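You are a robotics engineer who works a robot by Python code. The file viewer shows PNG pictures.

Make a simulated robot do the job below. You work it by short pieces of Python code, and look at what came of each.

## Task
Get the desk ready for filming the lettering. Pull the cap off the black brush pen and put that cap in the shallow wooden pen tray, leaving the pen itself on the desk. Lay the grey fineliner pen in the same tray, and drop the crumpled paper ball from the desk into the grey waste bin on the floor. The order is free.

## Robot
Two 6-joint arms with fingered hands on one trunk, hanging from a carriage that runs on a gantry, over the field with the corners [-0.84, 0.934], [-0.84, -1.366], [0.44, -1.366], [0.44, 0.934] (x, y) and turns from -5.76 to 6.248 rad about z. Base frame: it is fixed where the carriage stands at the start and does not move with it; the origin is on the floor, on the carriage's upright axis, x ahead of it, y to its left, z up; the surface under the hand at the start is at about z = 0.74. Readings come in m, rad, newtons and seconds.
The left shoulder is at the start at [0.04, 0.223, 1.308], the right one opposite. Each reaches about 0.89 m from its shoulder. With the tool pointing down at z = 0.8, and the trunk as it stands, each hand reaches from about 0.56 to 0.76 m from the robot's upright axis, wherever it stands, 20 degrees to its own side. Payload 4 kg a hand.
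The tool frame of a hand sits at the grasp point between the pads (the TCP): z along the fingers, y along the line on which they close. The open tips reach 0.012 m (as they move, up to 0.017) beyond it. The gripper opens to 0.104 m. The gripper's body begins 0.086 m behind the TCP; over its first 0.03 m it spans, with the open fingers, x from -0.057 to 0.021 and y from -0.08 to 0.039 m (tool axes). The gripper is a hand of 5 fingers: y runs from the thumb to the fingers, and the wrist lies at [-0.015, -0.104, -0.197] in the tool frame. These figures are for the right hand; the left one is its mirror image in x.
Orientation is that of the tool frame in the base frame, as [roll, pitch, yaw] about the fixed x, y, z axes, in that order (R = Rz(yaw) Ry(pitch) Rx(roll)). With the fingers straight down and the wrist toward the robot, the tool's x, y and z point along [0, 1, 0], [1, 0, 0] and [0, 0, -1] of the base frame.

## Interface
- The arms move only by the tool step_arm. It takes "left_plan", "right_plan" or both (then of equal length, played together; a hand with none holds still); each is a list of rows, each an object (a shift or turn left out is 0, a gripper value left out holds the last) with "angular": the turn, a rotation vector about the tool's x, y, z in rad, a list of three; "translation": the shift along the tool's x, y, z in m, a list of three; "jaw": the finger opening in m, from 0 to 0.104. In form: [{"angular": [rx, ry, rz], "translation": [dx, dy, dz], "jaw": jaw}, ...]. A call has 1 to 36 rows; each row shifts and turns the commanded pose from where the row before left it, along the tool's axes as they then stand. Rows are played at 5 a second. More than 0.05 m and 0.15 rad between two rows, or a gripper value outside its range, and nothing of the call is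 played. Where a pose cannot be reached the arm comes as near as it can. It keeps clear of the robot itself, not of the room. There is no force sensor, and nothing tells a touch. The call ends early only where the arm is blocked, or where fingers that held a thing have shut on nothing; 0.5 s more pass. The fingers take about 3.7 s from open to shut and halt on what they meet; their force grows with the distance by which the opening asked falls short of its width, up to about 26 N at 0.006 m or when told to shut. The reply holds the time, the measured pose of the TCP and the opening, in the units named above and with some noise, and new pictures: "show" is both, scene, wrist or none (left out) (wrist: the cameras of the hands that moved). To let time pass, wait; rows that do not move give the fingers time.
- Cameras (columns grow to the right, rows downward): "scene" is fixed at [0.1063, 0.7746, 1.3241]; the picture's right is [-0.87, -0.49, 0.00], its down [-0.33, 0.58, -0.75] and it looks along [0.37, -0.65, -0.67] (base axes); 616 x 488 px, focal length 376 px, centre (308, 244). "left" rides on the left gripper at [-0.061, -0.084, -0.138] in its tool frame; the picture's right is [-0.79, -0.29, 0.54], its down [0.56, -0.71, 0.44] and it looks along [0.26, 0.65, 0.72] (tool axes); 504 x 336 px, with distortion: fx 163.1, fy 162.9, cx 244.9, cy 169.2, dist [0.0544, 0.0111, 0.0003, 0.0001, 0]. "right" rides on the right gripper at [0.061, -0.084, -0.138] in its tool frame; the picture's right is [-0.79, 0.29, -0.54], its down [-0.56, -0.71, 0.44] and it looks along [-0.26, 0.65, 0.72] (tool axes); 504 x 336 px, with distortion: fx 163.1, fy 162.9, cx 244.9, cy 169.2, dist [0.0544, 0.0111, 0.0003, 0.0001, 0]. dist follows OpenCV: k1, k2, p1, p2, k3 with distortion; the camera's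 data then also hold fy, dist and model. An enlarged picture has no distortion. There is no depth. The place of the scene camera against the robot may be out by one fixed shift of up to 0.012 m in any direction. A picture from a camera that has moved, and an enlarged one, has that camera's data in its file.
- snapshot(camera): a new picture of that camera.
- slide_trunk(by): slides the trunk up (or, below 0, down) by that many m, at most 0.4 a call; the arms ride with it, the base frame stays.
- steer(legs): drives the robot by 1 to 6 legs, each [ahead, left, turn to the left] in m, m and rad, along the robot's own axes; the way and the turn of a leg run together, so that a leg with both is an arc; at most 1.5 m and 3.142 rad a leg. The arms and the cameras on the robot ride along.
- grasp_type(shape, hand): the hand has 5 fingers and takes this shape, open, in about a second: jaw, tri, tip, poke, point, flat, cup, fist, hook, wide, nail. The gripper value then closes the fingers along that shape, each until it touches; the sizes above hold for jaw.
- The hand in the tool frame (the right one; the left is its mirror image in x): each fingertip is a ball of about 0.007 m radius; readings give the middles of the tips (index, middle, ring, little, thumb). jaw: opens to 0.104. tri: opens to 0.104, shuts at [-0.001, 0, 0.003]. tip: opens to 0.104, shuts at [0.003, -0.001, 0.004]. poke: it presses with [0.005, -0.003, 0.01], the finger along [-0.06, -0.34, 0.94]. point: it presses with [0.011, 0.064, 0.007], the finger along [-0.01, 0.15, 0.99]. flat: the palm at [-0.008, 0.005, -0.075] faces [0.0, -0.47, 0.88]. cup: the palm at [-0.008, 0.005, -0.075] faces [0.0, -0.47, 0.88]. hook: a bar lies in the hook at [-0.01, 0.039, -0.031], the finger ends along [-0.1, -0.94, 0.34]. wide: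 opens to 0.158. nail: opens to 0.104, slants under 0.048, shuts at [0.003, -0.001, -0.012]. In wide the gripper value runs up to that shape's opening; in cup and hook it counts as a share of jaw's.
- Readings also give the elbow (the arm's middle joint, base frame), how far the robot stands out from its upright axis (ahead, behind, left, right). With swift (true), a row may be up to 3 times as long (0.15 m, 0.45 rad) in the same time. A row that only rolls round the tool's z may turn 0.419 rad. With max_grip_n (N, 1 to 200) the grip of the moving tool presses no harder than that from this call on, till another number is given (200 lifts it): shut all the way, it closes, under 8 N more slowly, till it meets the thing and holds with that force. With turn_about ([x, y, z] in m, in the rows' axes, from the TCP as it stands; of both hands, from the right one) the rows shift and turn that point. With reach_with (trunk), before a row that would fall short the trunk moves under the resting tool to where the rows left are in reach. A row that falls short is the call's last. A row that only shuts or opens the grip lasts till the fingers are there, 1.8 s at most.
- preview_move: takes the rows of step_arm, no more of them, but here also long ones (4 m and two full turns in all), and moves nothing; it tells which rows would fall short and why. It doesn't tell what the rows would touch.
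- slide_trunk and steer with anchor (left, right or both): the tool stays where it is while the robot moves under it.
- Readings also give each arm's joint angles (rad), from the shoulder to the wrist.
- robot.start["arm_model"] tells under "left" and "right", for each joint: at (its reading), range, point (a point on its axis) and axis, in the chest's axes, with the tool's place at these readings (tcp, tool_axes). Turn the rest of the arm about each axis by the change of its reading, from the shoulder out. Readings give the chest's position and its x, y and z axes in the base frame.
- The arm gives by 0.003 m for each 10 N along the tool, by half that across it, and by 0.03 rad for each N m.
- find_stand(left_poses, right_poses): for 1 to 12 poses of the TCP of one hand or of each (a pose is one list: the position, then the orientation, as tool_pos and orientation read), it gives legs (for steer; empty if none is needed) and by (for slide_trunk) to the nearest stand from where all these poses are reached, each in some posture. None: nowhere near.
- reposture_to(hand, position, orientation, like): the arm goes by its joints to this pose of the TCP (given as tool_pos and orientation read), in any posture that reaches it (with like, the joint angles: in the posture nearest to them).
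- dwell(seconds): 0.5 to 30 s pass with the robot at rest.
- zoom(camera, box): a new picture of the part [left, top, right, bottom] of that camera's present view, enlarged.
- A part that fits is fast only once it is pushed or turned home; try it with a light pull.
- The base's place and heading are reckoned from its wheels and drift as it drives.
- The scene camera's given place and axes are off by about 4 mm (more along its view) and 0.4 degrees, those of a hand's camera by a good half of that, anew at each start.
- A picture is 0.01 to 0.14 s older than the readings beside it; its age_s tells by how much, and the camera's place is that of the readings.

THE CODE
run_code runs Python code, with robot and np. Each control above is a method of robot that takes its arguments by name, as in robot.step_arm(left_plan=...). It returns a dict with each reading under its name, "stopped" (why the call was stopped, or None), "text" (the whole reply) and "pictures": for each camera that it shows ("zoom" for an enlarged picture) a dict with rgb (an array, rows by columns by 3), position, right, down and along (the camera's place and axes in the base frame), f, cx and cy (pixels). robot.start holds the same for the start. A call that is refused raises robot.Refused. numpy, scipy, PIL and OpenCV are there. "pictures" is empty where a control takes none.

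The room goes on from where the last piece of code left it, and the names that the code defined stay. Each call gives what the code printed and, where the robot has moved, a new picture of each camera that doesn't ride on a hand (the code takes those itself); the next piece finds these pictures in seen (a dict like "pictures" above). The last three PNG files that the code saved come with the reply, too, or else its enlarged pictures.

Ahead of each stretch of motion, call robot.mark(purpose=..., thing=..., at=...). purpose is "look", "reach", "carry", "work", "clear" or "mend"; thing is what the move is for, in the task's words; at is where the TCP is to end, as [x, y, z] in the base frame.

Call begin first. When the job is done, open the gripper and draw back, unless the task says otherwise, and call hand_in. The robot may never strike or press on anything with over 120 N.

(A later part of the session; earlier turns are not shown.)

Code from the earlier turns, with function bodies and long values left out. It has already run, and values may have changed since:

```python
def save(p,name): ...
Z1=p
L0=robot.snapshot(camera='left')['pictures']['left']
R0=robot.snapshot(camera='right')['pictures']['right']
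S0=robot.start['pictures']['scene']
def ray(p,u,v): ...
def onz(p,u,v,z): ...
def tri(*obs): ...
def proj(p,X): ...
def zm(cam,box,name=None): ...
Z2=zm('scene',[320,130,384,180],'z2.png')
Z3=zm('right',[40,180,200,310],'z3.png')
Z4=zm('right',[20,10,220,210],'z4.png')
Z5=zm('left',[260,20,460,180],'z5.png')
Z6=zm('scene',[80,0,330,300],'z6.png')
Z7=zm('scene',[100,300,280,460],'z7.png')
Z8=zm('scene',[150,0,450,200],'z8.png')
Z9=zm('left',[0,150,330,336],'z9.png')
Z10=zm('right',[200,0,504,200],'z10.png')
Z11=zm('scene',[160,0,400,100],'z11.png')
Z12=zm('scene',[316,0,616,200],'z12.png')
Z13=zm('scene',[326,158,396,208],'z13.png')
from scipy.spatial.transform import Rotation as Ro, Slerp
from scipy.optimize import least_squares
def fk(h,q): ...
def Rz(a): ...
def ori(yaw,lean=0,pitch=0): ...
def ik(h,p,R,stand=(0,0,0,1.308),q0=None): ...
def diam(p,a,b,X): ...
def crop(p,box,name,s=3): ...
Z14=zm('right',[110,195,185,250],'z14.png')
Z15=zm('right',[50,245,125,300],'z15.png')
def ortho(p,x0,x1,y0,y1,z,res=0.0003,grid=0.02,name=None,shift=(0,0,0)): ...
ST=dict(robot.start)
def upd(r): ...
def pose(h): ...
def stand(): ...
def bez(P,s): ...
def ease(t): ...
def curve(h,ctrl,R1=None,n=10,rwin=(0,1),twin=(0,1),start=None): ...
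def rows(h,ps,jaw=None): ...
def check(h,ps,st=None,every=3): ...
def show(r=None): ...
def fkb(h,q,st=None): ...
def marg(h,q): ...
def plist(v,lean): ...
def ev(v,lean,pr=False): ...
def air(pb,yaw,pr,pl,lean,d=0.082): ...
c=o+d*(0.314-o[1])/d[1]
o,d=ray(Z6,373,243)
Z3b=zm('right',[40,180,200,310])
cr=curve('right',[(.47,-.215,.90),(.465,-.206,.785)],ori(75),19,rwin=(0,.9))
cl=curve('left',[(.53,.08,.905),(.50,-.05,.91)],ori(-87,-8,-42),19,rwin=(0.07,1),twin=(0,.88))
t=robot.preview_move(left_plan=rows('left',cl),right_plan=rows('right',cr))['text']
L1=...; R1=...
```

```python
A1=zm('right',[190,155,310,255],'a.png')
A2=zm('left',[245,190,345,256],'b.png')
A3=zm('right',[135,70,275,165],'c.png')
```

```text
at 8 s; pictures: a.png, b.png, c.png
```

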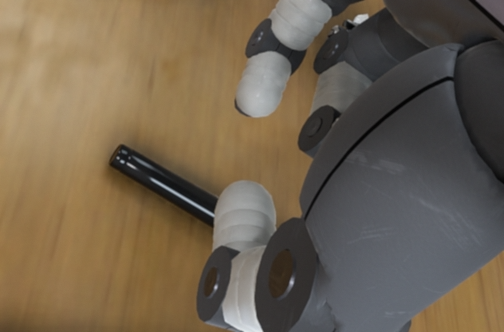

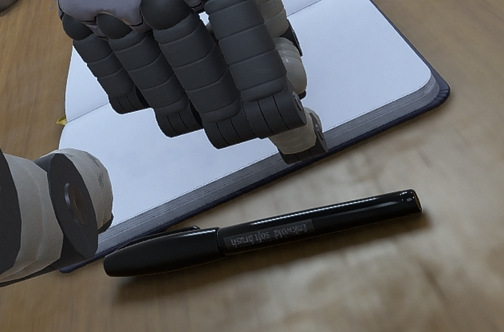

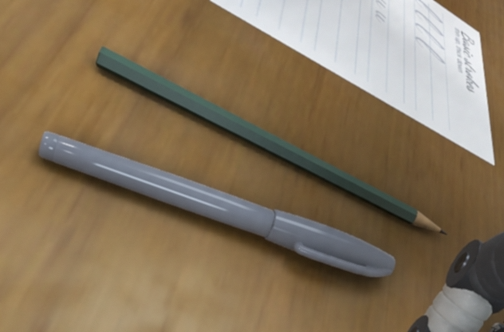

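```python
print('rear',tri((A1,115,155),(A2,419,200),(Z15,120,265)), tri((A1,115,155),(A2,419,200)),tri((A1,115,155),(Z15,120,265)))
print('joint',tri((A2,219,242),(Z14,177,221)))
print('captip',tri((A2,105,266),(Z14,354,70)))
print('pencil tip',tri((A3,447,235),(Z4,50,274),(L1,320,334)),tri((A3,447,235),(Z4,50,274)))
print('paper corners',tri((A3,494,165),(L0,424,210)),tri((R1,271,79),(L0,322,261)))
print('fine',tri((A3,43,145),(L1,440,241)),tri((A3,393,266),(L1,329,281)))
p,R=pose('right')
for i in(0,4):
    X=p+R@np.array(ST['right_fingertips'][i]);print(X,proj(A1,X),proj(A2,X))
for z in(.744,.746,.748):print(z,onz(A1,115,155,z),onz(A1,214,211,z),onz(A2,419,200,z))
A4=zm('right',[235,160,285,200],'a.png')
A5=zm('left',[300,215,460,336],'b.png')
A6=zm('right',[0,0,200,130],'c.png')
```

```text
rear (array([ 0.4387, -0.198 ,  0.7445]), [0.0027185279573440067, 0.0011327677192674971, 0.002143513167329111]) (array([ 0.4399, -0.1978,  0.744 ]), [0.0017370120077475567, 0.001737012007747624]) (array([ 0.4381, -0.2002,  0.7523]), [0.0014823768392345522, 0.0014823768392344312])
joint (array([ 0.5172, -0.2196,  0.746 ]), [0.0012214341985892485, 0.0012214341985893272])
captip (array([ 0.5725, -0.2347,  0.7477]), [0.000737538525560249, 0.0007375385255602163])
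pencil tip (array([ 0.5107, -0.0514,  0.7457]), [0.0035673262955032434, 0.0008197666059334926, 0.0028143972937904795]) (array([ 0.5105, -0.055 ,  0.7503]), [0.0017038644681614393, 0.0017038644681614044])
paper corners (array([0.5515, 0.037 , 0.7425]), [0.0015884587214026356, 0.001588458721402639]) (array([0.5407, 0.181 , 0.7474]), [0.0003406726269780352, 0.000340672626977894])
fine (array([ 0.3407, -0.1106,  0.7443]), [0.0014755274499291943, 0.001475527449929175]) (array([ 0.4777, -0.0961,  0.7518]), [0.00254857654512379, 0.0025485765451235096])
[ 0.462  -0.1875  0.7979] [250.0241  89.5882] [301.1628 122.523 ]
[ 0.4584 -0.223   0.7984] [232.5727 199.0117] [289.0383  77.3312]
0.744 [ 0.4417 -0.198   0.744 ] [ 0.4839 -0.2082  0.744 ] [ 0.4382 -0.1969  0.744 ]
0.746 [ 0.441  -0.1988  0.746 ] [ 0.4828 -0.2089  0.746 ] [ 0.4384 -0.1941  0.746 ]
0.748 [ 0.4403 -0.1997  0.748 ] [ 0.4816 -0.2096  0.748 ] [ 0.4385 -0.1913  0.748 ]
at 8 s; pictures: a.png, b.png, c.png
```

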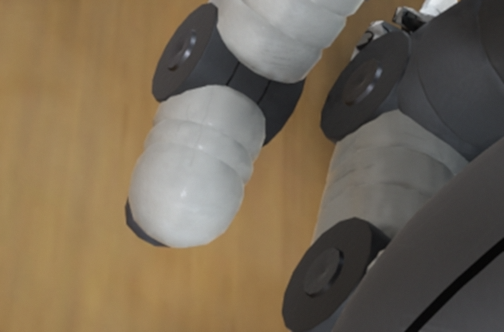

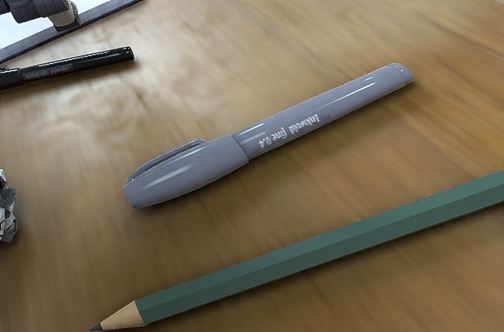

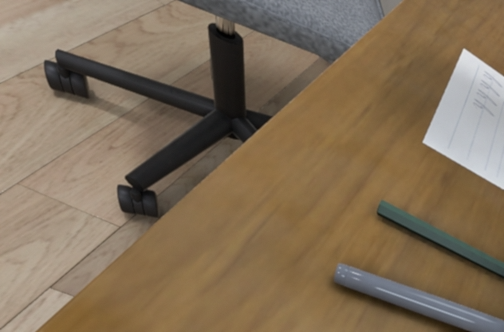

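```python
camof={}
for p in(S0,Z1,Z2,Z6,Z7,Z8,Z11,Z12,Z13):camof[id(p)]=0
for p in(L0,Z5,Z9,L1,A2,A5):camof[id(p)]=1
for p in(R0,Z3,Z4,Z10,Z14,Z15,R1,A1,A3,A4,A6):camof[id(p)]=2
def corr(p,c):
    M=np.c_[p['right'],p['down'],p['along']];M2=M@Ro.from_rotvec(c[3:]).as_matrix()
    q=dict(p);q['position']=p['position']+M@c[:3];q['right'],q['down'],q['along']=M2.T;return q
F={'pencil':([(Z1,198,306),(Z4,50,274),(A3,447,235),(A5,88,331),(Z2,47,476)],.0036),
'P1':([(Z1,78,360),(A3,494,165),(L0,424,210)],.0003),'P2':([(Z1,403,448),(A6,422,142)],.0003),'P3':([(Z6,547,401),(A6,464,48)],.0003),'P4':([(Z6,415,361),(R1,271,79),(Z9,489,202)],.0003),
'ru1':([(Z5,254,265),(Z4,142,119)],None),'ru2':([(Z5,281,287),(Z4,114,131),(Z8,245,371)],None),
'brear':([(A1,115,155),(A2,419,200),(Z15,120,265),(Z2,476,313)],None),'bjoint':([(A2,219,242),(Z14,177,221),(Z2,274,217)],None),'btip':([(A2,105,266),(Z14,354,70),(Z2,140,155)],None),
'frear':([(A3,43,145),(A5,408,73),(Z13,566,259),(A6,337,274)],None),'fjoint':([(A3,271,224),(A5,240,149),(Z13,317,202)],None),'ftip':([(A3,391,266),(A5,128,196),(Z13,148,162)],None)}
p,R=pose('right');ft=np.array(ST['right_fingertips'])
KN=[(A4,186,192,p+R@ft[0],.0012),(A1,245,210,p+R@ft[4],.0012)]
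def BA(F,KN):
    names=list(F);X0=np.array([tri(*F[n][0])[0] for n in names])
    def f(v):
        C=v[:18].reshape(3,6);zd=v[18];X=v[19:].reshape(-1,3)
        out=[C[0,:3]/.008,C[0,3:]/.007,C[1:,:3].ravel()/.0025,C[1:,3:].ravel()/.004,[(zd-.74)/.004]]
        for n,x in zip(names,X):
            for p,u,w in F[n][0]:
                o,d=ray(corr(p,C[camof[id(p)]]),u,w);out.append(np.cross(x-o,d)/(.0005+.0012*min(.5,np.linalg.norm(x-o))))
            if F[n][1] is not None:out.append([(x[2]-zd-F[n][1])/.0004])
        for p,u,w,x,s in KN:
            o,d=ray(corr(p,C[camof[id(p)]]),u,w);out.append(np.cross(x-o,d)/s)
        return np.concatenate(out)
    s=least_squares(f,np.r_[np.zeros(18),.74,X0.ravel()],x_scale=.001)
    cov=np.linalg.inv(s.jac.T@s.jac);sd=np.sqrt(np.diag(cov))
    print('cost',s.cost,'zd',s.x[18],sd[18]);print(s.x[:18].reshape(3,6))
    for n,x,e in zip(names,s.x[19:].reshape(-1,3),sd[19:].reshape(-1,3)):print(n,x,e)
    return s.x[:18].reshape(3,6),s.x[18],dict(zip(names,s.x[19:].reshape(-1,3)))
CC,ZD,PT=BA(F,KN)
A7=zm('right',[305,0,410,70],'a.png')
p,R=pose('left')
for i in(0,1,4):print(proj(corr(A7,CC[2]),p+R@np.array(ST['left_fingertips'][i])))
```

```text
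cost 10.263655225138653 zd 0.7408803982694124 0.0011218371662088708
[[ 0.0016  0.0009  0.0091 -0.0025  0.0022  0.0027]
 [-0.0003 -0.      0.      0.0004 -0.0012 -0.0028]
 [-0.0025 -0.0023  0.0032 -0.0034 -0.0008 -0.001 ]]
pencil [ 0.5125 -0.0501  0.7444] [0.0007 0.0008 0.0011]
P1 [0.5507 0.0369 0.7411] [0.0009 0.0009 0.0012]
P2 [0.3415 0.0219 0.7411] [0.001  0.0016 0.0012]
P3 [0.331  0.1682 0.7412] [0.0012 0.0019 0.0012]
P4 [0.5406 0.1832 0.7414] [0.001  0.001  0.0012]
ru1 [0.6742 0.0342 0.7433] [0.0015 0.001  0.0021]
ru2 [0.6448 0.0331 0.7437] [0.0012 0.0009 0.0017]
brear [ 0.4386 -0.1967  0.7453] [0.0007 0.0007 0.0013]
bjoint [ 0.5174 -0.2179  0.748 ] [0.0009 0.001  0.0016]
btip [ 0.5724 -0.2327  0.7494] [0.001  0.001  0.0017]
frear [ 0.3413 -0.1114  0.7444] [0.0007 0.0008 0.0012]
fjoint [ 0.4216 -0.101   0.7471] [0.0007 0.0009 0.0012]
ftip [ 0.4775 -0.0946  0.7494] [0.0007 0.0009 0.0012]
[328.2731 116.2673]
[368.4451 190.4761]
[138.6277 218.6902]
at 8 s; pictures: a.png
```

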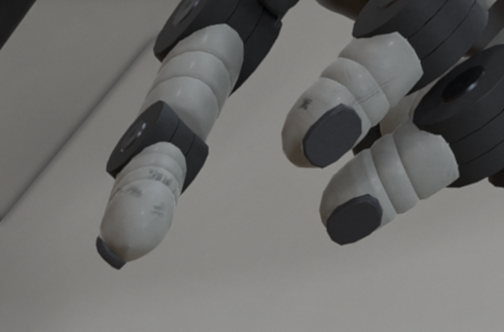

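```python
def go(h,ctrl,R=None,n=6,jaw=None,**kw):
    c=curve(h,[np.array(x,float) for x in ctrl],R,n)
    return upd(robot.step_arm(**{h+'_plan':rows(h,c,jaw)},**kw))
def cz(cam,box,name=None): return corr(zm(cam,box,name),CC[{'scene':0,'left':1,'right':2}[cam]])
robot.mark(purpose='reach',thing='black brush pen',at=[0.469,-0.204,0.736])
r=go('right',[(.469,-.204,.775),(.4692,-.2043,.742)],ori(75),5);show();print(ST['right_fingertips'])
B1=cz('right',[205,150,295,230],'a.png');B2=cz('left',[275,200,345,246],'b.png')
for n in('brear','bjoint'):print(proj(B1,PT[n]),proj(B2,PT[n]))
```

```text
stopped None t 9.8 stand (0.0594, -0.0557, -0.003, 1.3086)
left [0.5004, -0.0508, 0.9104] [2.398, 0.105, -0.042] w 0.0367 [0.234, -0.052, 0.0, 1.634, 1.363, -1.681, -1.183]
right [0.4697, -0.2039, 0.7434] [3.14, 0.001, 2.878] w 0.0221 [0.035, -0.058, 0.0, 1.669, 0.567, -1.522, -1.286]
[[0.0066, 0.0169, -0.0126], [-0.0093, -0.0042, -0.0472], [-0.0259, -0.0075, -0.0563], [-0.0421, -0.0104, -0.0606], [0.0008, -0.0183, -0.0131]]
[125.97   161.6164] [381.6837 214.0858]
[393.6844 324.9738] [ 99.5107 273.3847]
at 10 s; pictures: scene, a.png, b.png
```

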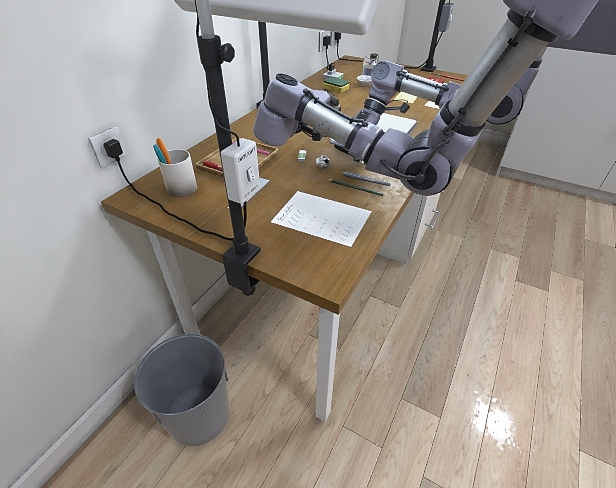

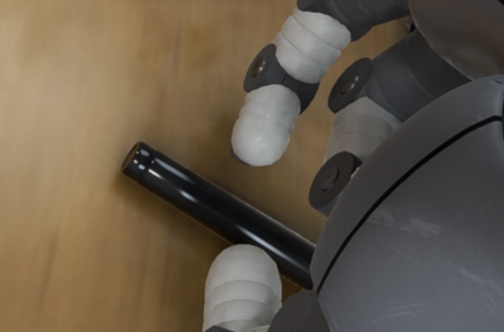

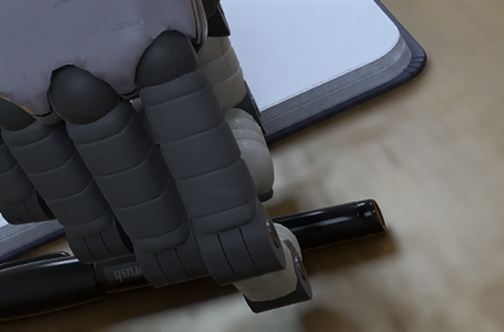

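```python
r=go('right',[(.4695,-.204,.7360)],None,3);show();print(ST['right_fingertips'])
for i in range(3):
    s=robot.snapshot(camera='right');print(s.get('right_tool_pos'),s['pictures']['right']['position'])
B1=cz('right',[205,150,295,230],'a.png');B2=cz('left',[285,215,335,255],'b.png')
```

```text
stopped None t 10.8 stand (0.0594, -0.0557, -0.003, 1.3086)
left [0.5004, -0.0508, 0.9104] [2.398, 0.105, -0.042] w 0.0367 [0.234, -0.052, 0.0, 1.634, 1.363, -1.681, -1.183]
right [0.4695, -0.2034, 0.7363] [3.14, 0.003, 2.878] w 0.0222 [0.037, -0.056, 0.0, 1.642, 0.569, -1.501, -1.299]
[[0.0066, 0.0169, -0.0126], [-0.0093, -0.0042, -0.0472], [-0.0259, -0.0075, -0.0563], [-0.0421, -0.0104, -0.0606], [0.0008, -0.0183, -0.0131]]
None [ 0.3887 -0.2694  0.873 ]
None [ 0.3887 -0.2694  0.873 ]
None [ 0.3887 -0.2694  0.873 ]
at 11 s; pictures: scene, a.png, b.png
```

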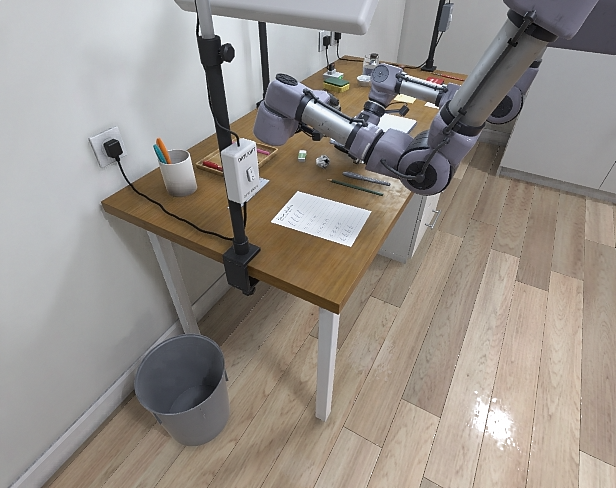

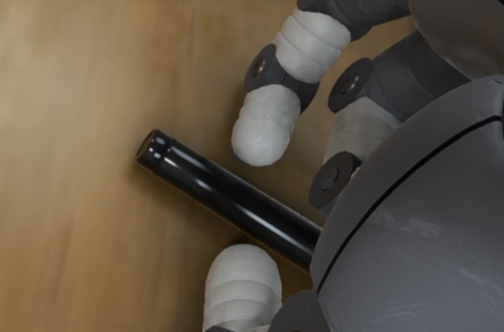

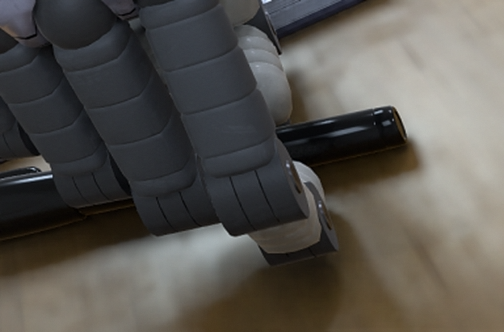

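```python
r=upd(robot.step_arm(right_plan=[{'translation':[0,0,.002]}]));show();print(ST['right_fingertips'])
```

```text
stopped None t 11.1 stand (0.0594, -0.0557, -0.003, 1.3086)
left [0.5004, -0.0509, 0.9104] [2.398, 0.105, -0.042] w 0.0367 [0.234, -0.052, 0.0, 1.632, 1.363, -1.681, -1.183]
right [0.4697, -0.2034, 0.7359] [3.139, 0.003, 2.878] w 0.0228 [0.037, -0.056, 0.0, 1.639, 0.569, -1.499, -1.3]
[[0.0066, 0.0169, -0.0126], [-0.0093, -0.0042, -0.0472], [-0.0259, -0.0075, -0.0563], [-0.0421, -0.0104, -0.0606], [0.0008, -0.0183, -0.0131]]
at 11 s; pictures: scene
```

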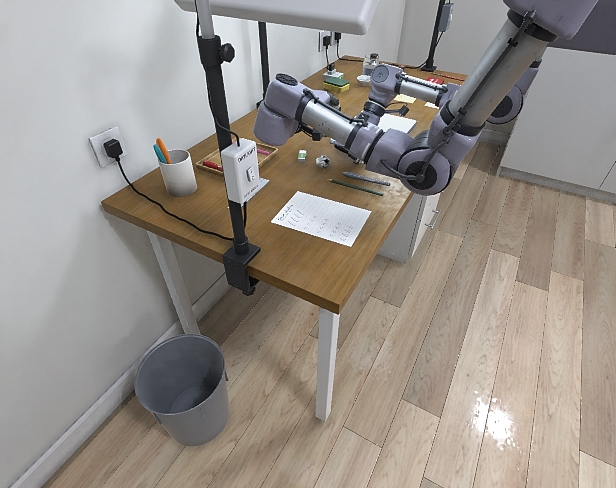

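```python
s=robot.snapshot(camera='right');print(s['pictures']['right']['position'],s['text'])
B1=cz('right',[205,150,295,230],'a.png');B2=cz('left',[285,215,335,255],'b.png')
```

```text
[ 0.3889 -0.2694  0.8725] taken
at 11 s; pictures: a.png, b.png
```

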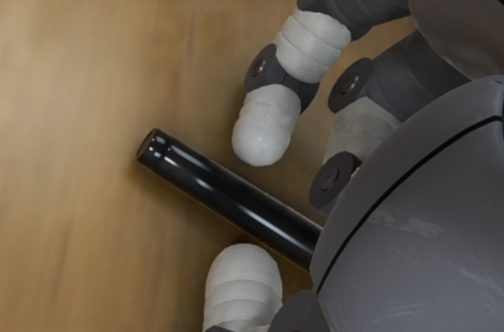

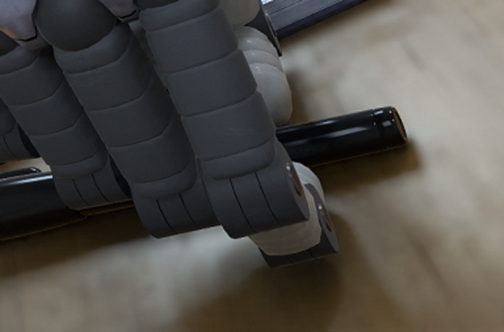

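```python
r=upd(robot.step_arm(right_plan=[{'jaw':0.0}],max_grip_n=5));show();print(ST['right_fingertips'])
B1=cz('right',[205,150,295,230],'a.png');B2=cz('left',[255,200,345,260],'b.png')
```

```text
stopped None t 12.6 stand (0.0594, -0.0557, -0.003, 1.3085)
left [0.5006, -0.0508, 0.9105] [2.398, 0.105, -0.042] w 0.0367 [0.234, -0.052, 0.0, 1.634, 1.363, -1.681, -1.183]
right [0.4696, -0.2047, 0.734] [-3.141, -0.004, 2.877] w 0.0074 [0.04, -0.058, 0.0, 1.635, 0.564, -1.503, -1.297]
[[0.0074, 0.0069, -0.0129], [-0.0094, -0.0032, -0.0498], [-0.026, -0.0065, -0.0586], [-0.0421, -0.0098, -0.0645], [-0.0001, -0.0133, -0.0143]]
at 13 s; pictures: scene, a.png, b.png
```

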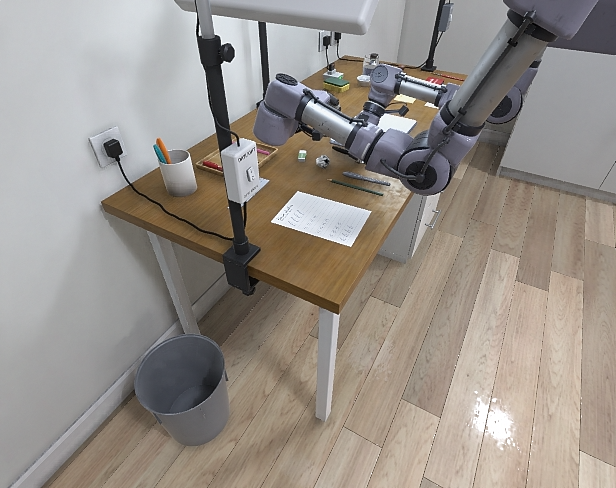

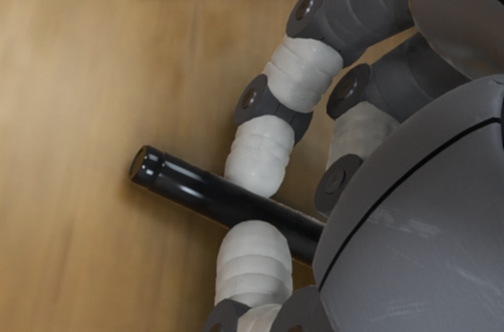

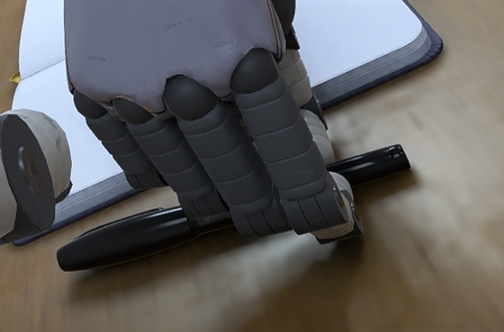

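```python
print(tri((B1,136,162),(B2,405,156)),onz(B2,59,259,.7494),onz(B2,188,225,.748))
robot.mark(purpose='carry',thing='black brush pen',at=[0.42,-0.08,0.84])
r=upd(robot.step_arm(right_plan=[{'translation':[0,0,-d]} for d in(.005,.008,.008,.008)],max_grip_n=8));show();print(ST['right_fingertips'])
B1=cz('right',[205,150,295,230],'a.png');B2=cz('left',[245,180,345,247],'b.png')
```

```text
(array([ 0.4379, -0.2007,  0.7463]), [5.377879982286168e-05, 5.377879982276989e-05]) [ 0.5746 -0.221   0.7494] [ 0.5195 -0.2105  0.748 ]
stopped None t 13.8 stand (0.0594, -0.0557, -0.003, 1.3085)
left [0.5004, -0.0508, 0.9104] [2.398, 0.105, -0.042] w 0.0367 [0.234, -0.052, 0.0, 1.634, 1.363, -1.681, -1.183]
right [0.4686, -0.2051, 0.7616] [-3.139, -0.006, 2.877] w 0.0033 [0.035, -0.063, 0.0, 1.728, 0.557, -1.58, -1.25]
[[0.006, 0.006, -0.0119], [-0.0098, -0.0017, -0.0597], [-0.027, -0.0045, -0.0662], [-0.0435, -0.0078, -0.0695], [-0.0002, -0.0115, -0.0131]]
at 14 s; pictures: scene, a.png, b.png
```

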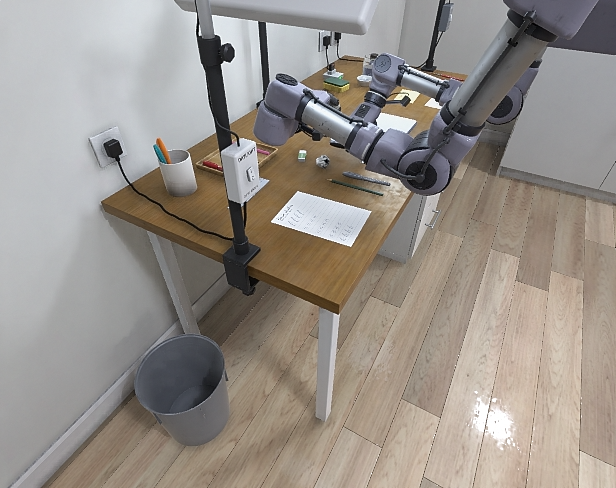

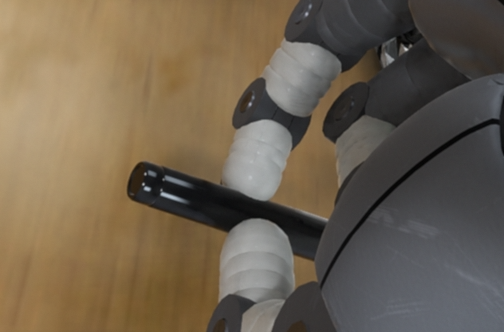

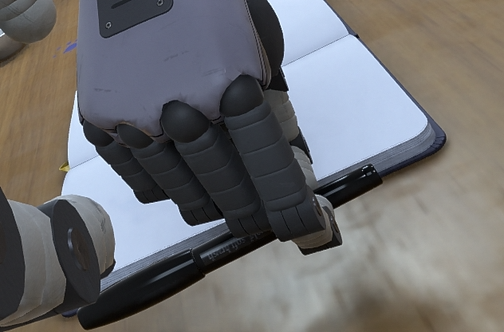

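```python
def plane(p,a,b):
    o,d1=ray(p,*a);o,d2=ray(p,*b);n=np.cross(d1,d2);return o,n/np.linalg.norm(n)
def rayplane(p,uv,pl):
    o,d=ray(p,*uv);return o+d*((pl[0]-o)@pl[1])/(d@pl[1])
rear=tri((B1,133,181),(B2,377,173));print(rear)
pl=plane(B1,(133,181),(322,238))
j=rayplane(B2,(198,263),pl);t=rayplane(B2,(80,320),pl);print(j,t,np.linalg.norm(j-rear[0]),np.linalg.norm(t-rear[0]))
p,R=pose('right');print([R.T@(x-p) for x in(rear[0],j,t)])
B3=cz('scene',[320,110,400,175],'a.png')
B2b=cz('left',[245,200,335,260],'b.png')
B1b=cz('right',[205,150,295,230],'c.png')
```

```text
(array([ 0.4375, -0.2051,  0.7739]), [6.111532302766054e-05, 6.11153230277624e-05])
[ 0.5175 -0.2025  0.7713] [ 0.5739 -0.2009  0.7702] 0.08014843334864605 0.13656372216644402
[array([ 0.0301, -0.0082, -0.0121]), array([-0.0465,  0.0153, -0.01  ]), array([-0.1005,  0.0316, -0.0093])]
at 14 s; pictures: a.png, b.png, c.png
```

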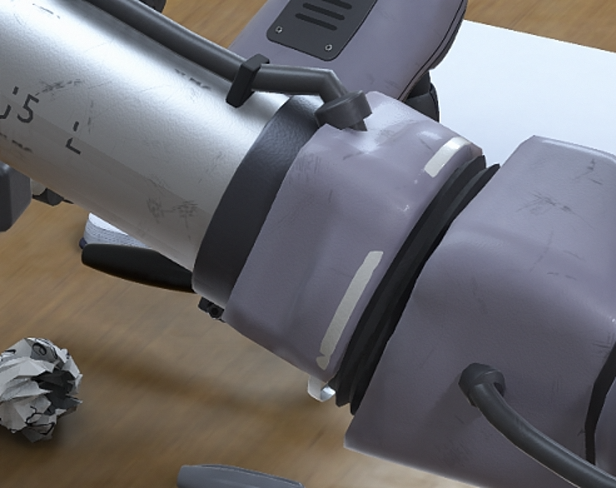

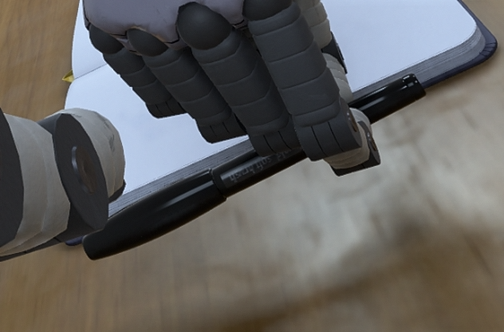

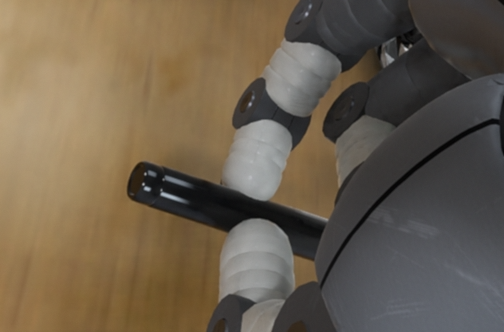

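```python
penR0=R.T@(rear[0]-p);penRd=R.T@(t-rear[0]);penRd/=np.linalg.norm(penRd);print(penR0,penRd)
Rpick=R.copy()
a0=R@penRd;a=Rz(np.radians(3))[:,0]
Ral=Ro.align_vectors([a],[a0])[0].as_matrix()
Rair=Ro.from_rotvec(a*np.radians(36)).as_matrix()@Ral@R
G=np.array([.497,-.083,.868]);pair=G-Rair@(penR0+.108*penRd);print(Rair,pair)
c=curve('right',[(.465,-.2,.85),pair],Rair,12,rwin=(0.08,1));check('right',c)
tx=robot.preview_move(right_plan=rows('right',c))['text'];print(tx)
if tx.startswith('every row') and Rair[1,2]>0:
    robot.mark(purpose='carry',thing='black brush pen',at=pair.tolist())
    r=upd(robot.step_arm(right_plan=rows('right',c)));show();print(ST['right_fingertips'])
    C1=cz('right',[195,110,345,230],'a.png');C2=cz('left',[205,105,355,215],'b.png');C3=cz('scene',[300,85,400,165],'c.png')
```

```text
[ 0.0301 -0.0082 -0.0121] [-0.9564  0.2912  0.0207]
[[-0.9681  0.2505 -0.0101]
 [ 0.1969  0.7848  0.5876]
 [ 0.1551  0.5668 -0.8091]] [ 0.4202 -0.081   0.8582]
right 2 [ 0.466 -0.2    0.789] q [ 0.03 -0.04  0.    1.81  0.63 -1.64 -1.2 ] e 0.0 elb [ 0.14 -0.26  0.97] wr [ 0.45 -0.32  0.98]
right 5 [ 0.451 -0.163  0.836] q [-0.02 -0.01  0.    1.94  0.88 -1.65 -1.08] e 0.0 elb [ 0.12 -0.28  0.96] wr [ 0.44 -0.32  1.  ]
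right 8 [ 0.43  -0.108  0.855] q [-0.08 -0.04  0.    1.97  1.08 -1.58 -1.09] e 0.0 elb [ 0.1  -0.26  0.96] wr [ 0.42 -0.3   0.98]
right 11 [ 0.42  -0.081  0.858] q [-0.11 -0.07  0.    1.94  1.17 -1.54 -1.13] e 0.0 elb [ 0.09 -0.25  0.96] wr [ 0.41 -0.28  0.96]
 max step 0.023 0.085
every row is in reach
right fingertips at the last pose, as now bent (base frame): [[0.416, -0.081, 0.872], [0.43, -0.118, 0.903], [0.446, -0.127, 0.905], [0.461, -0.136, 0.904], [0.418, -0.097, 0.862]]
stopped stopped in row 11 (right hand): the held thing left the tool; the commanded pose is now the measured one t 16.2 stand (0.0594, -0.0557, -0.003, 1.3086)
left [0.5002, -0.0507, 0.9104] [2.398, 0.105, -0.042] w 0.0367 [0.234, -0.052, 0.0, 1.632, 1.363, -1.682, -1.183]
right [0.4239, -0.0913, 0.8571] [2.578, -0.141, 2.934] w 0.0 [-0.106, -0.056, 0.0, 1.963, 1.133, -1.552, -1.105]
[[0.0061, 0.0035, -0.0125], [-0.0104, -0.0027, -0.0544], [-0.0269, -0.0065, -0.0625], [-0.0424, -0.0095, -0.0681], [0.0, -0.0077, -0.0135]]
at 16 s; pictures: scene, a.png, b.png, c.png
```

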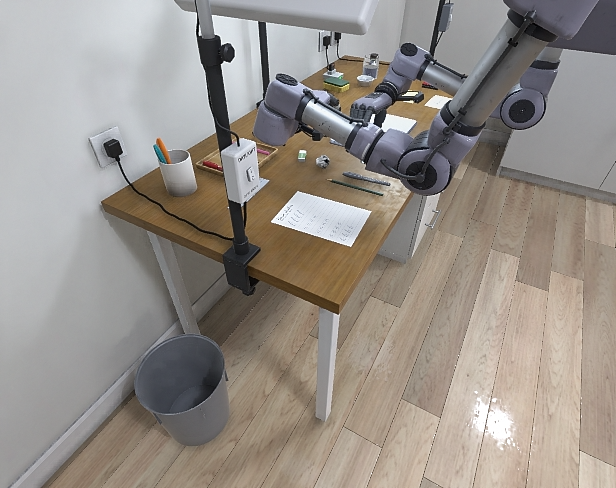

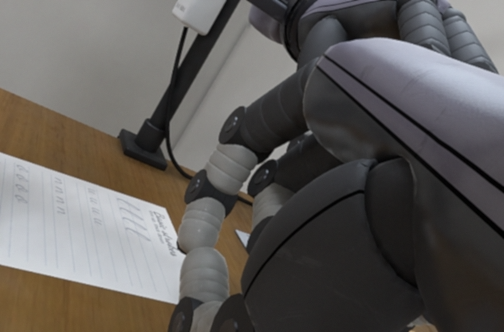

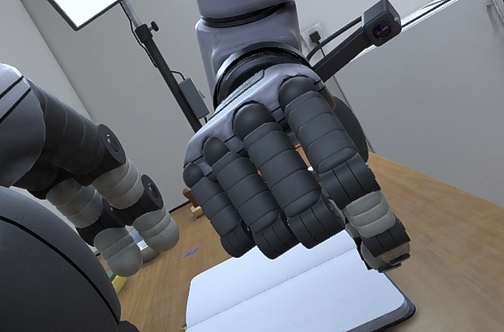

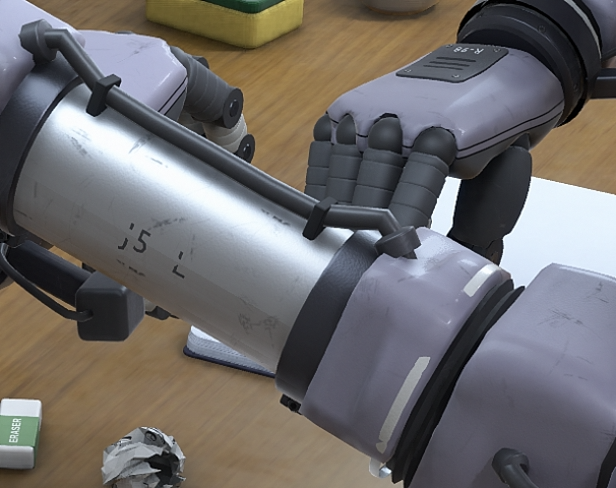

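```python
L2=corr(robot.snapshot(camera='left')['pictures']['left'],CC[1]);R2=corr(robot.snapshot(camera='right')['pictures']['right'],CC[2]);save(L2,'a.png');save(R2,'b.png')
D1=cz('left',[235,190,395,300],'c.png')
```

```text
at 16 s; pictures: a.png, b.png, c.png
```

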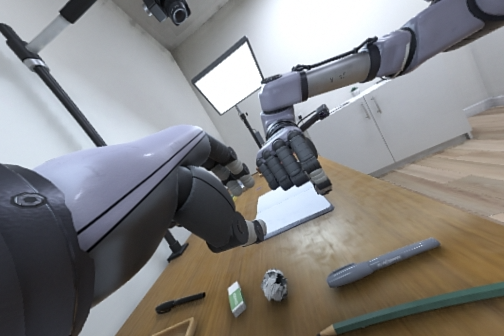

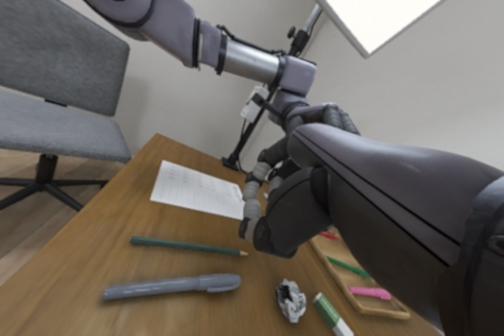

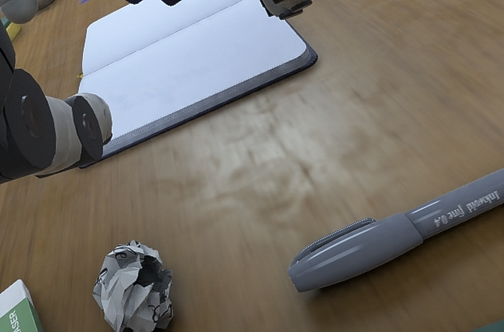

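```python
D2=cz('left',[135,275,225,335],'a.png')
print(onz(L2,156,309,.749),onz(L2,205,294,.745))
D3=cz('scene',[230,90,330,170],'b.png')
D4=cz('right',[280,0,460,120],'c.png')
```

```text
[ 0.855  -0.1816  0.749 ] [ 0.7158 -0.166   0.745 ]
at 16 s; pictures: a.png, b.png, c.png
```

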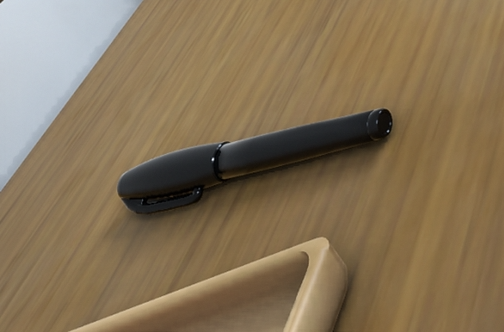

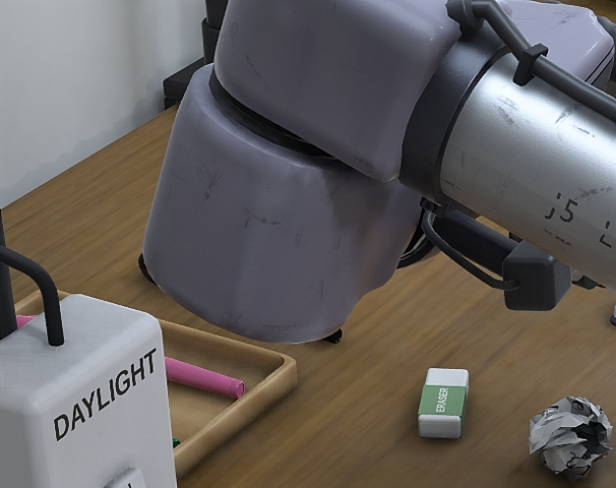

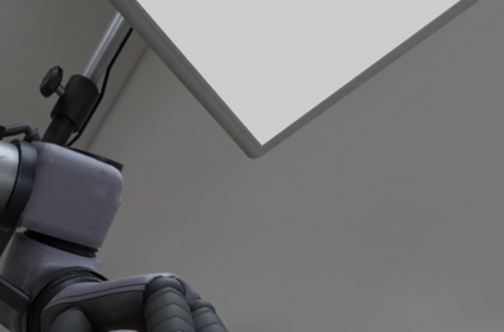

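```python
pL,RL=pose('left')
def intool(p,uv,x,h='left'):
    pp,RR=pose(h);return RR.T@(rayplane(p,uv,(pp+RR[:,0]*x,RR[:,0]))-pp)
A7c=corr(A7,CC[2])
print('cam in left tool',RL.T@(A7c['position']-pL))
for n,uv,x in[('th tip',(134,225),0),('th IP',(132,132),-.009),('th MCP',(186,8),-.01),('ix tip',(320,128),-.008),('ix DIP',(400,25),-.009),('mid tip',(355,203),.01),('mid DIP',(470,115),.01)]:print(n,intool(A7c,uv,x))
E1=cz('left',[190,125,285,265],'a.png');E2=cz('left',[195,135,275,205],'b.png');E3=cz('left',[205,200,285,260],'c.png')
for i in(0,1,4):X=pL+RL@np.array(ST['left_fingertips'][i]);print(proj(E2,X),proj(E3,X))
print('rear',tri((D2,381,124),(D3,340,334)),onz(D2,381,124,.7452));print('tip',tri((D2,124,190),(D3,139,262)),onz(D2,124,190,.749));print('joint',onz(D2,224,162,.7478))
print('lamp',tri((D4,256,157),(Z11,52,25)))
```

```text
cam in left tool [-0.1103  0.1621  0.152 ]
th tip [ 0.     -0.026   0.0038]
th IP [-0.009  -0.0363 -0.0172]
th MCP [-0.01   -0.0461 -0.0544]
ix tip [-0.008   0.0257  0.0062]
ix DIP [-0.009   0.0299 -0.0111]
mid tip [0.01   0.0247 0.006 ]
mid DIP [ 0.01    0.0371 -0.0075]
[319.7051 218.6703] [ 276.6879 -106.1082]
[260.1351 258.1014] [205.7024 -59.1208]
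[363.3482 430.9119] [328.6944 146.8058]
rear (array([ 0.7084, -0.1543,  0.7534]), [0.00034763177473243277, 0.00034763177473228483]) [ 0.7181 -0.1642  0.7452]
tip (array([ 0.8587, -0.1842,  0.7456]), [0.0005547878895603113, 0.0005547878895603082]) [ 0.8513 -0.1787  0.749 ]
joint [ 0.796  -0.1734  0.7478]
lamp (array([0.6781, 0.2188, 1.1899]), [0.0010290888657293593, 0.0010290888657290668])
at 16 s; pictures: a.png, b.png, c.png
```

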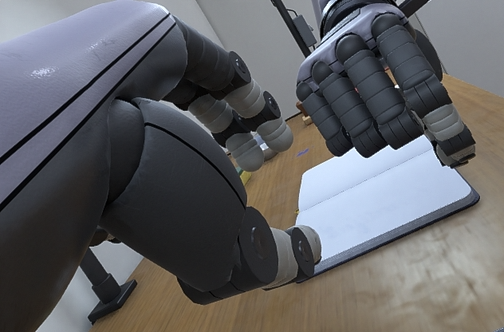

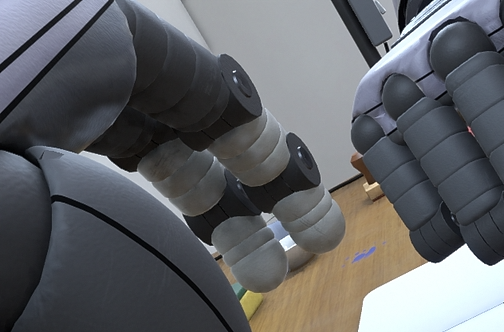

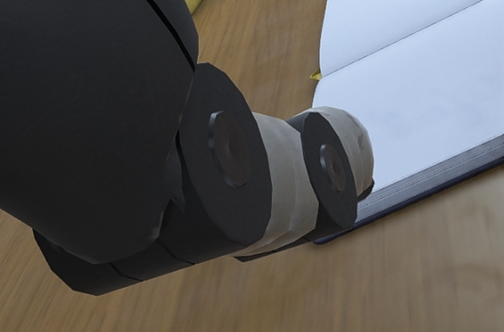

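```python
for n,p_,uv,x in[('ix tip',E2,(319,226),-.008),('ix DIP',E2,(304,160),-.0165),('ix PIP',E2,(240,85),-.0185),('mid tip',E2,(258,266),.0102),('mid DIP',E2,(243,196),.002),('th IP',E3,(333,167),-.009),('th MCP',E3,(230,150),-.011)]:print(n,intool(p_,uv,x))
for n,a_,b_ in[('thIP',(333,167),(132,132)),('thMCP',(230,150),(186,8))]:
    X,e=tri((E3,*a_),(A7c,*b_));print(n,RL.T@(X-pL),e)
for n,a_,b_ in[('ix',(319,226),(320,128)),('mid',(258,266),(355,203))]:
    X,e=tri((E2,*a_),(A7c,*b_));print(n,RL.T@(X-pL),e)
print('overhead cam'); 
for uv in[(178,22),(150,14),(190,12),(38,48),(75,12)]:
    o,d=ray(L2,*uv);print(o+d*(-0.41-o[1])/d[1])
for uv in[(0,215),(115,190),(40,187)]:print('chair',onz(R2,*uv,.08))
print(onz(corr(A6,CC[2]),140,212,0),onz(corr(A6,CC[2]),68,92,0),onz(corr(A6,CC[2]),232,122,.09))
print('seat',onz(R2,130,158,.45),onz(R2,112,118,.48))
for st in[(0.24,-0.22,-0.3,1.308),(0.26,-0.25,-0.2,1.308),(0.27,-0.3,-0.1,1.308),(0.25,-0.2,-0.35,1.28),(0.22,-0.25,-0.2,1.26),(0.24,-0.25,-0.15,1.27)]:
    print(st)
    for n,h,p_,R_ in[('pick','left',(.822,-.176,.752),ori(-96)),('pickup','left',(.80,-.17,.81),ori(-96)),('fine','left',(.43,-.1,.752),ori(-83)),('fineup','left',(.45,-.09,.81),ori(-83)),('tray','left',(.81,0,.755),ori(-95)),('ball','left',(.553,-.114,.76),ori(-80))]:
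        q,e,pts=ik(h,p_,R_,st);print('  ',n,q.round(2),round(marg(h,q)-10*e,2),pts[1].round(2),pts[3].round(2),pts[5].round(2))
```

```text
ix tip [-0.008   0.0219  0.0013]
ix DIP [-0.0165  0.0272 -0.0149]
ix PIP [-0.0185  0.032  -0.0393]
mid tip [0.0102 0.0218 0.0008]
mid DIP [ 0.002   0.0317 -0.0119]
th IP [-0.009  -0.0375 -0.0192]
th MCP [-0.011  -0.042  -0.0498]
thIP [-0.0085 -0.0371 -0.018 ] [6.423377774893582e-05, 6.423377774899291e-05]
thMCP [-0.0117 -0.0426 -0.051 ] [2.0615172449702127e-05, 2.0615172449816574e-05]
ix [-0.0068  0.0242  0.0045] [7.385003589999799e-05, 7.385003590000358e-05]
mid [0.0115 0.0235 0.0039] [0.0005233162296874902, 0.0005233162296875074]
overhead cam
[ 0.5134 -0.41    1.3436]
[ 0.5692 -0.41    1.399 ]
[ 0.4722 -0.41    1.3419]
[ 0.9082 -0.41    1.5075]
[ 0.7475 -0.41    1.51  ]
chair [-0.1134  0.5548  0.08  ]
chair [0.1278 0.8554 0.08  ]
chair [-0.1302  0.748   0.08  ]
[-0.1564  0.4843  0.    ] [-0.3784  0.695   0.    ] [-0.1192  0.747   0.09  ]
seat [0.1804 0.652  0.45  ] [-0.031   0.9963  0.48  ]
(0.24, -0.22, -0.3, 1.308)
   pick [ 0.51  0.09  0.    1.04  0.72 -1.46 -1.46] 0.35 [ 0.34 -0.02  1.31] [ 0.54 -0.05  1.02] [ 0.85 -0.07  0.95]
   pickup [ 0.39  0.11  0.    1.4   0.74 -1.65 -1.3 ] 0.33 [ 0.34 -0.02  1.31] [ 0.51 -0.03  1.  ] [ 0.83 -0.07  1.01]
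   fine [-0.79 -0.01  0.    2.27  0.61 -1.25 -1.29] 0.19 [ 0.34 -0.02  1.31] [0.13 0.04 1.04] [0.43 0.01 0.95]
   fineup [-0.79  0.1   0.    2.45  0.64 -1.35 -1.12] 0.07 [ 0.34 -0.02  1.31] [0.14 0.08 1.05] [0.45 0.02 1.01]
   tray [ 0.37  0.43  0.    1.13  1.05 -1.52 -1.57] 0.48 [ 0.34 -0.02  1.31] [0.52 0.08 1.03] [0.83 0.1  0.95]
   ball [-0.45  0.09  0.    2.14  0.64 -1.36 -1.08] 0.29 [ 0.34 -0.02  1.31] [0.24 0.05 0.99] [ 0.55 -0.01  0.96]
(0.26, -0.25, -0.2, 1.308)
   pick [ 0.51  0.03  0.    1.04  0.67 -1.51 -1.52] 0.3 [ 0.34 -0.04  1.31] [ 0.54 -0.07  1.02] [ 0.85 -0.07  0.95]
   pickup [ 0.4   0.04  0.    1.4   0.69 -1.7  -1.36] 0.27 [ 0.34 -0.04  1.31] [ 0.51 -0.06  1.  ] [ 0.83 -0.07  1.01]
   fine [-0.8   0.06  0.    2.27  0.67 -1.27 -1.34] 0.24 [ 0.34 -0.04  1.31] [0.13 0.03 1.05] [0.43 0.01 0.95]
   fineup [-0.8   0.19  0.    2.45  0.72 -1.35 -1.15] 0.07 [ 0.34 -0.04  1.31] [0.14 0.07 1.05] [0.45 0.02 1.01]
   tray [ 0.43  0.37  0.    1.08  0.98 -1.58 -1.64] 0.43 [ 0.34 -0.04  1.31] [0.53 0.05 1.03] [0.83 0.1  0.95]
   ball [-0.45  0.1   0.    2.14  0.67 -1.42 -1.16] 0.3 [ 0.34 -0.04  1.31] [0.23 0.02 0.99] [ 0.55 -0.01  0.96]
(0.27, -0.3, -0.1, 1.308)
   pick [ 0.56  0.02  0.    0.97  0.66 -1.54 -1.61] 0.3 [ 0.33 -0.08  1.31] [ 0.54 -0.1   1.03] [ 0.85 -0.07  0.95]
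   pickup [ 0.44  0.03  0.    1.34  0.69 -1.75 -1.45] 0.26 [ 0.33 -0.08  1.31] [ 0.51 -0.09  1.01] [ 0.83 -0.07  1.01]
   fine [-0.79  0.27  0.    2.25  0.82 -1.24 -1.32] 0.26 [ 0.33 -0.08  1.31] [0.13 0.03 1.05] [0.43 0.01 0.95]
   fineup [-0.81  0.47  0.    2.42  0.88 -1.23 -1.11] 0.09 [ 0.33 -0.08  1.31] [0.15 0.09 1.07] [0.45 0.02 1.01]
   tray [ 0.57  0.33  0.    0.87  0.91 -1.61 -1.79] 0.4 [ 0.33 -0.08  1.31] [0.54 0.01 1.05] [0.83 0.1  0.95]
   ball [-0.42  0.21  0.    2.11  0.79 -1.43 -1.2 ] 0.4 [ 0.33 -0.08  1.31] [ 0.23 -0.    0.99] [ 0.55 -0.01  0.96]
(0.25, -0.2, -0.35, 1.28)
   pick [ 0.41  0.11  0.    1.27  0.73 -1.54 -1.33] 0.34 [ 0.36 -0.    1.28] [ 0.53 -0.03  0.98] [ 0.85 -0.07  0.95]
   pickup [ 0.34  0.13  0.    1.57  0.76 -1.7  -1.18] 0.31 [ 0.36 -0.    1.28] [ 0.51 -0.01  0.97] [ 0.83 -0.07  1.01]
   fine [-0.86 -0.13  0.    2.37  0.54 -1.3  -1.3 ] 0.07 [ 0.36 -0.    1.28] [0.13 0.04 1.03] [0.43 0.01 0.95]
   fineup [-0.83 -0.01  0.    2.51  0.58 -1.4  -1.12] -0.11 [ 0.36 -0.    1.28] [0.14 0.07 1.02] [0.46 0.02 1.  ]
   tray [ 0.24  0.51  0.    1.38  1.13 -1.52 -1.4 ] 0.48 [ 0.36 -0.    1.28] [0.52 0.12 1.  ] [0.83 0.1  0.95]
   ball [-0.51  0.04  0.    2.26  0.58 -1.4  -1.02] 0.24 [ 0.36 -0.    1.28] [0.24 0.06 0.96] [ 0.55 -0.01  0.96]
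(0.22, -0.25, -0.2, 1.26)
   pick [ 0.64  0.05  0.    0.98  0.68 -1.57 -1.49] 0.36 [ 0.3  -0.04  1.26] [ 0.53 -0.07  1.  ] [ 0.85 -0.07  0.95]
   pickup [ 0.54  0.06  0.    1.33  0.71 -1.76 -1.32] 0.25 [ 0.3  -0.04  1.26] [ 0.51 -0.06  0.98] [ 0.83 -0.07  1.01]
   fine [-0.71  0.13  0.    2.39  0.69 -1.41 -1.17] 0.12 [ 0.3  -0.04  1.26] [0.12 0.04 0.98] [0.43 0.01 0.95]
   fineup [-0.67  0.35  0.    2.51  0.82 -1.43 -0.94] -0.09 [ 0.3  -0.04  1.26] [0.15 0.11 0.99] [0.46 0.02 1.  ]
   tray [ 0.57  0.37  0.    1.01  0.96 -1.65 -1.61] 0.35 [ 0.3  -0.04  1.26] [0.52 0.04 1.01] [0.83 0.1  0.95]
   ball [-0.33  0.15  0.    2.21  0.71 -1.54 -1.03] 0.31 [ 0.3  -0.04  1.26] [0.23 0.03 0.93] [ 0.55 -0.01  0.96]
(0.24, -0.25, -0.15, 1.27)
   pick [ 0.61 -0.01  0.    0.99  0.63 -1.57 -1.51] 0.29 [ 0.31 -0.04  1.27] [ 0.53 -0.07  1.01] [ 0.85 -0.07  0.95]
   pickup [ 0.52 -0.01  0.    1.34  0.65 -1.77 -1.36] 0.24 [ 0.31 -0.04  1.27] [ 0.51 -0.07  0.99] [ 0.83 -0.07  1.01]
   fine [-0.72  0.05  0.    2.37  0.65 -1.45 -1.27] 0.15 [ 0.31 -0.04  1.27] [0.11 0.01 0.99] [0.43 0.01 0.95]
   fineup [-0.67  0.2   0.    2.51  0.75 -1.53 -1.07] -0.04 [ 0.31 -0.04  1.27] [0.14 0.06 0.99] [0.46 0.02 1.  ]
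   tray [ 0.55  0.32  0.    1.04  0.92 -1.66 -1.63] 0.35 [ 0.31 -0.04  1.27] [0.52 0.04 1.01] [0.83 0.1  0.95]
   ball [-0.34  0.06  0.    2.19  0.65 -1.58 -1.12] 0.26 [ 0.31 -0.04  1.27] [ 0.23 -0.    0.94] [ 0.55 -0.01  0.96]
at 16 s; pictures: none, as the robot has not moved
```

```python
PB=np.array([.717,-.163,0]);py=-7.3;a=Rz(np.radians(py))[:,0];up=np.array([0,0,1.])
def pl2(pr=-12,pl=-12):
    Rr=ori(py+90,-5,pr);Rl=ori(py-90,-3,pl);gb=PB+.026*a+.753*up;gc=PB+.109*a+.753*up
    return [('bar','right',gb,Rr),('bar up','right',gb+.04*up,Rr),('bar pull','right',gb-.03*a,Rr),('cap','left',gc,Rl),('cap up','left',gc+.04*up,Rl),('cap pull','left',gc+.03*a,Rl),
     ('fine','left',(.43,-.1,.752),ori(-83)),('fineup','left',(.45,-.09,.79),ori(-83)),('tray','left',(.82,0.02,.757),ori(-95,0,-5))]
print(ori(py+90,-5,-12)@[-.015,-.104,-.197],ori(py-90,-3,-12)@[.015,-.104,-.197])
seed={'left':[.5,0,0,1,.7,-1.5,-1.5],'right':[.5,0,0,1,.7,-1.4,-1.4]}
res=[]
for x in (0.2,0.23,0.26):
  for y in (-0.08,-0.11,-0.14,-0.17):
    for hd in (-0.05,-0.12,-0.2):
      for zz in (1.26,1.308):
        ms=[]
        for n,h,p_,R_ in pl2():
            q,e,pts=ik(h,p_,R_,(x,y,hd,zz),seed[h]);ms.append(marg(h,q)-10*e)
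        res.append((round(min(ms[:6]),3),x,y,hd,zz,np.round(ms,2)))
res.sort(key=lambda r:-r[0])
for r_ in res[:14]:print(r_)
```

```text
[-0.0204 -0.1414  0.1716] [0.0432 0.1381 0.17  ]
(np.float64(-0.126), 0.26, -0.08, -0.2, 1.26, array([-0.09, -0.12, -0.13,  0.17,  0.13, -0.08, -0.79, -0.77,  0.37]))
(np.float64(-0.143), 0.26, -0.11, -0.12, 1.26, array([-0.1 , -0.12, -0.13,  0.17,  0.13, -0.14, -0.68, -0.67,  0.34]))
(np.float64(-0.197), 0.26, -0.11, -0.2, 1.26, array([-0.16, -0.19, -0.2 ,  0.2 ,  0.17,  0.06, -0.61, -0.6 ,  0.36]))
(np.float64(-0.199), 0.23, -0.11, -0.2, 1.26, array([-0.11, -0.14, -0.16,  0.1 ,  0.25, -0.2 , -0.56, -0.54,  0.39]))
(np.float64(-0.199), 0.26, -0.14, -0.12, 1.26, array([-0.16, -0.2 , -0.2 ,  0.2 ,  0.16, -0.09, -0.5 , -0.49,  0.33]))
(np.float64(-0.2), 0.26, -0.08, -0.12, 1.26, array([-0.03, -0.05, -0.05,  0.14,  0.1 , -0.2 , -0.85, -0.85,  0.31]))
(np.float64(-0.2), 0.26, -0.14, -0.05, 1.26, array([-0.1 , -0.13, -0.14,  0.14,  0.13, -0.2 , -0.56, -0.56,  0.33]))
(np.float64(-0.204), 0.26, -0.11, -0.2, 1.308, array([-0.11, -0.15, -0.15, -0.03,  0.2 , -0.2 , -0.5 , -0.5 ,  0.43]))
(np.float64(-0.221), 0.26, -0.17, -0.05, 1.26, array([-0.17, -0.21, -0.22,  0.21,  0.17, -0.16, -0.38, -0.37,  0.32]))
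(np.float64(-0.243), 0.26, -0.14, -0.2, 1.308, array([-0.17, -0.24, -0.23,  0.23,  0.24, -0.16, -0.33, -0.32,  0.45]))
(np.float64(-0.247), 0.26, -0.17, -0.12, 1.308, array([-0.18, -0.25, -0.24, -0.06,  0.24, -0.24, -0.22, -0.22,  0.44]))
(np.float64(-0.249), 0.26, -0.11, -0.05, 1.26, array([-0.03, -0.05, -0.06, -0.07,  0.1 , -0.25, -0.74, -0.74,  0.32]))
(np.float64(-0.255), 0.23, -0.08, -0.2, 1.26, array([-0.04, -0.07, -0.1 , -0.07,  0.22, -0.25, -0.73, -0.71,  0.41]))
(np.float64(-0.261), 0.26, -0.08, -0.2, 1.308, array([-0.05, -0.08, -0.09, -0.08,  0.18, -0.26, -0.67, -0.67,  0.37]))
at 16 s; pictures: none, as the robot has not moved
```

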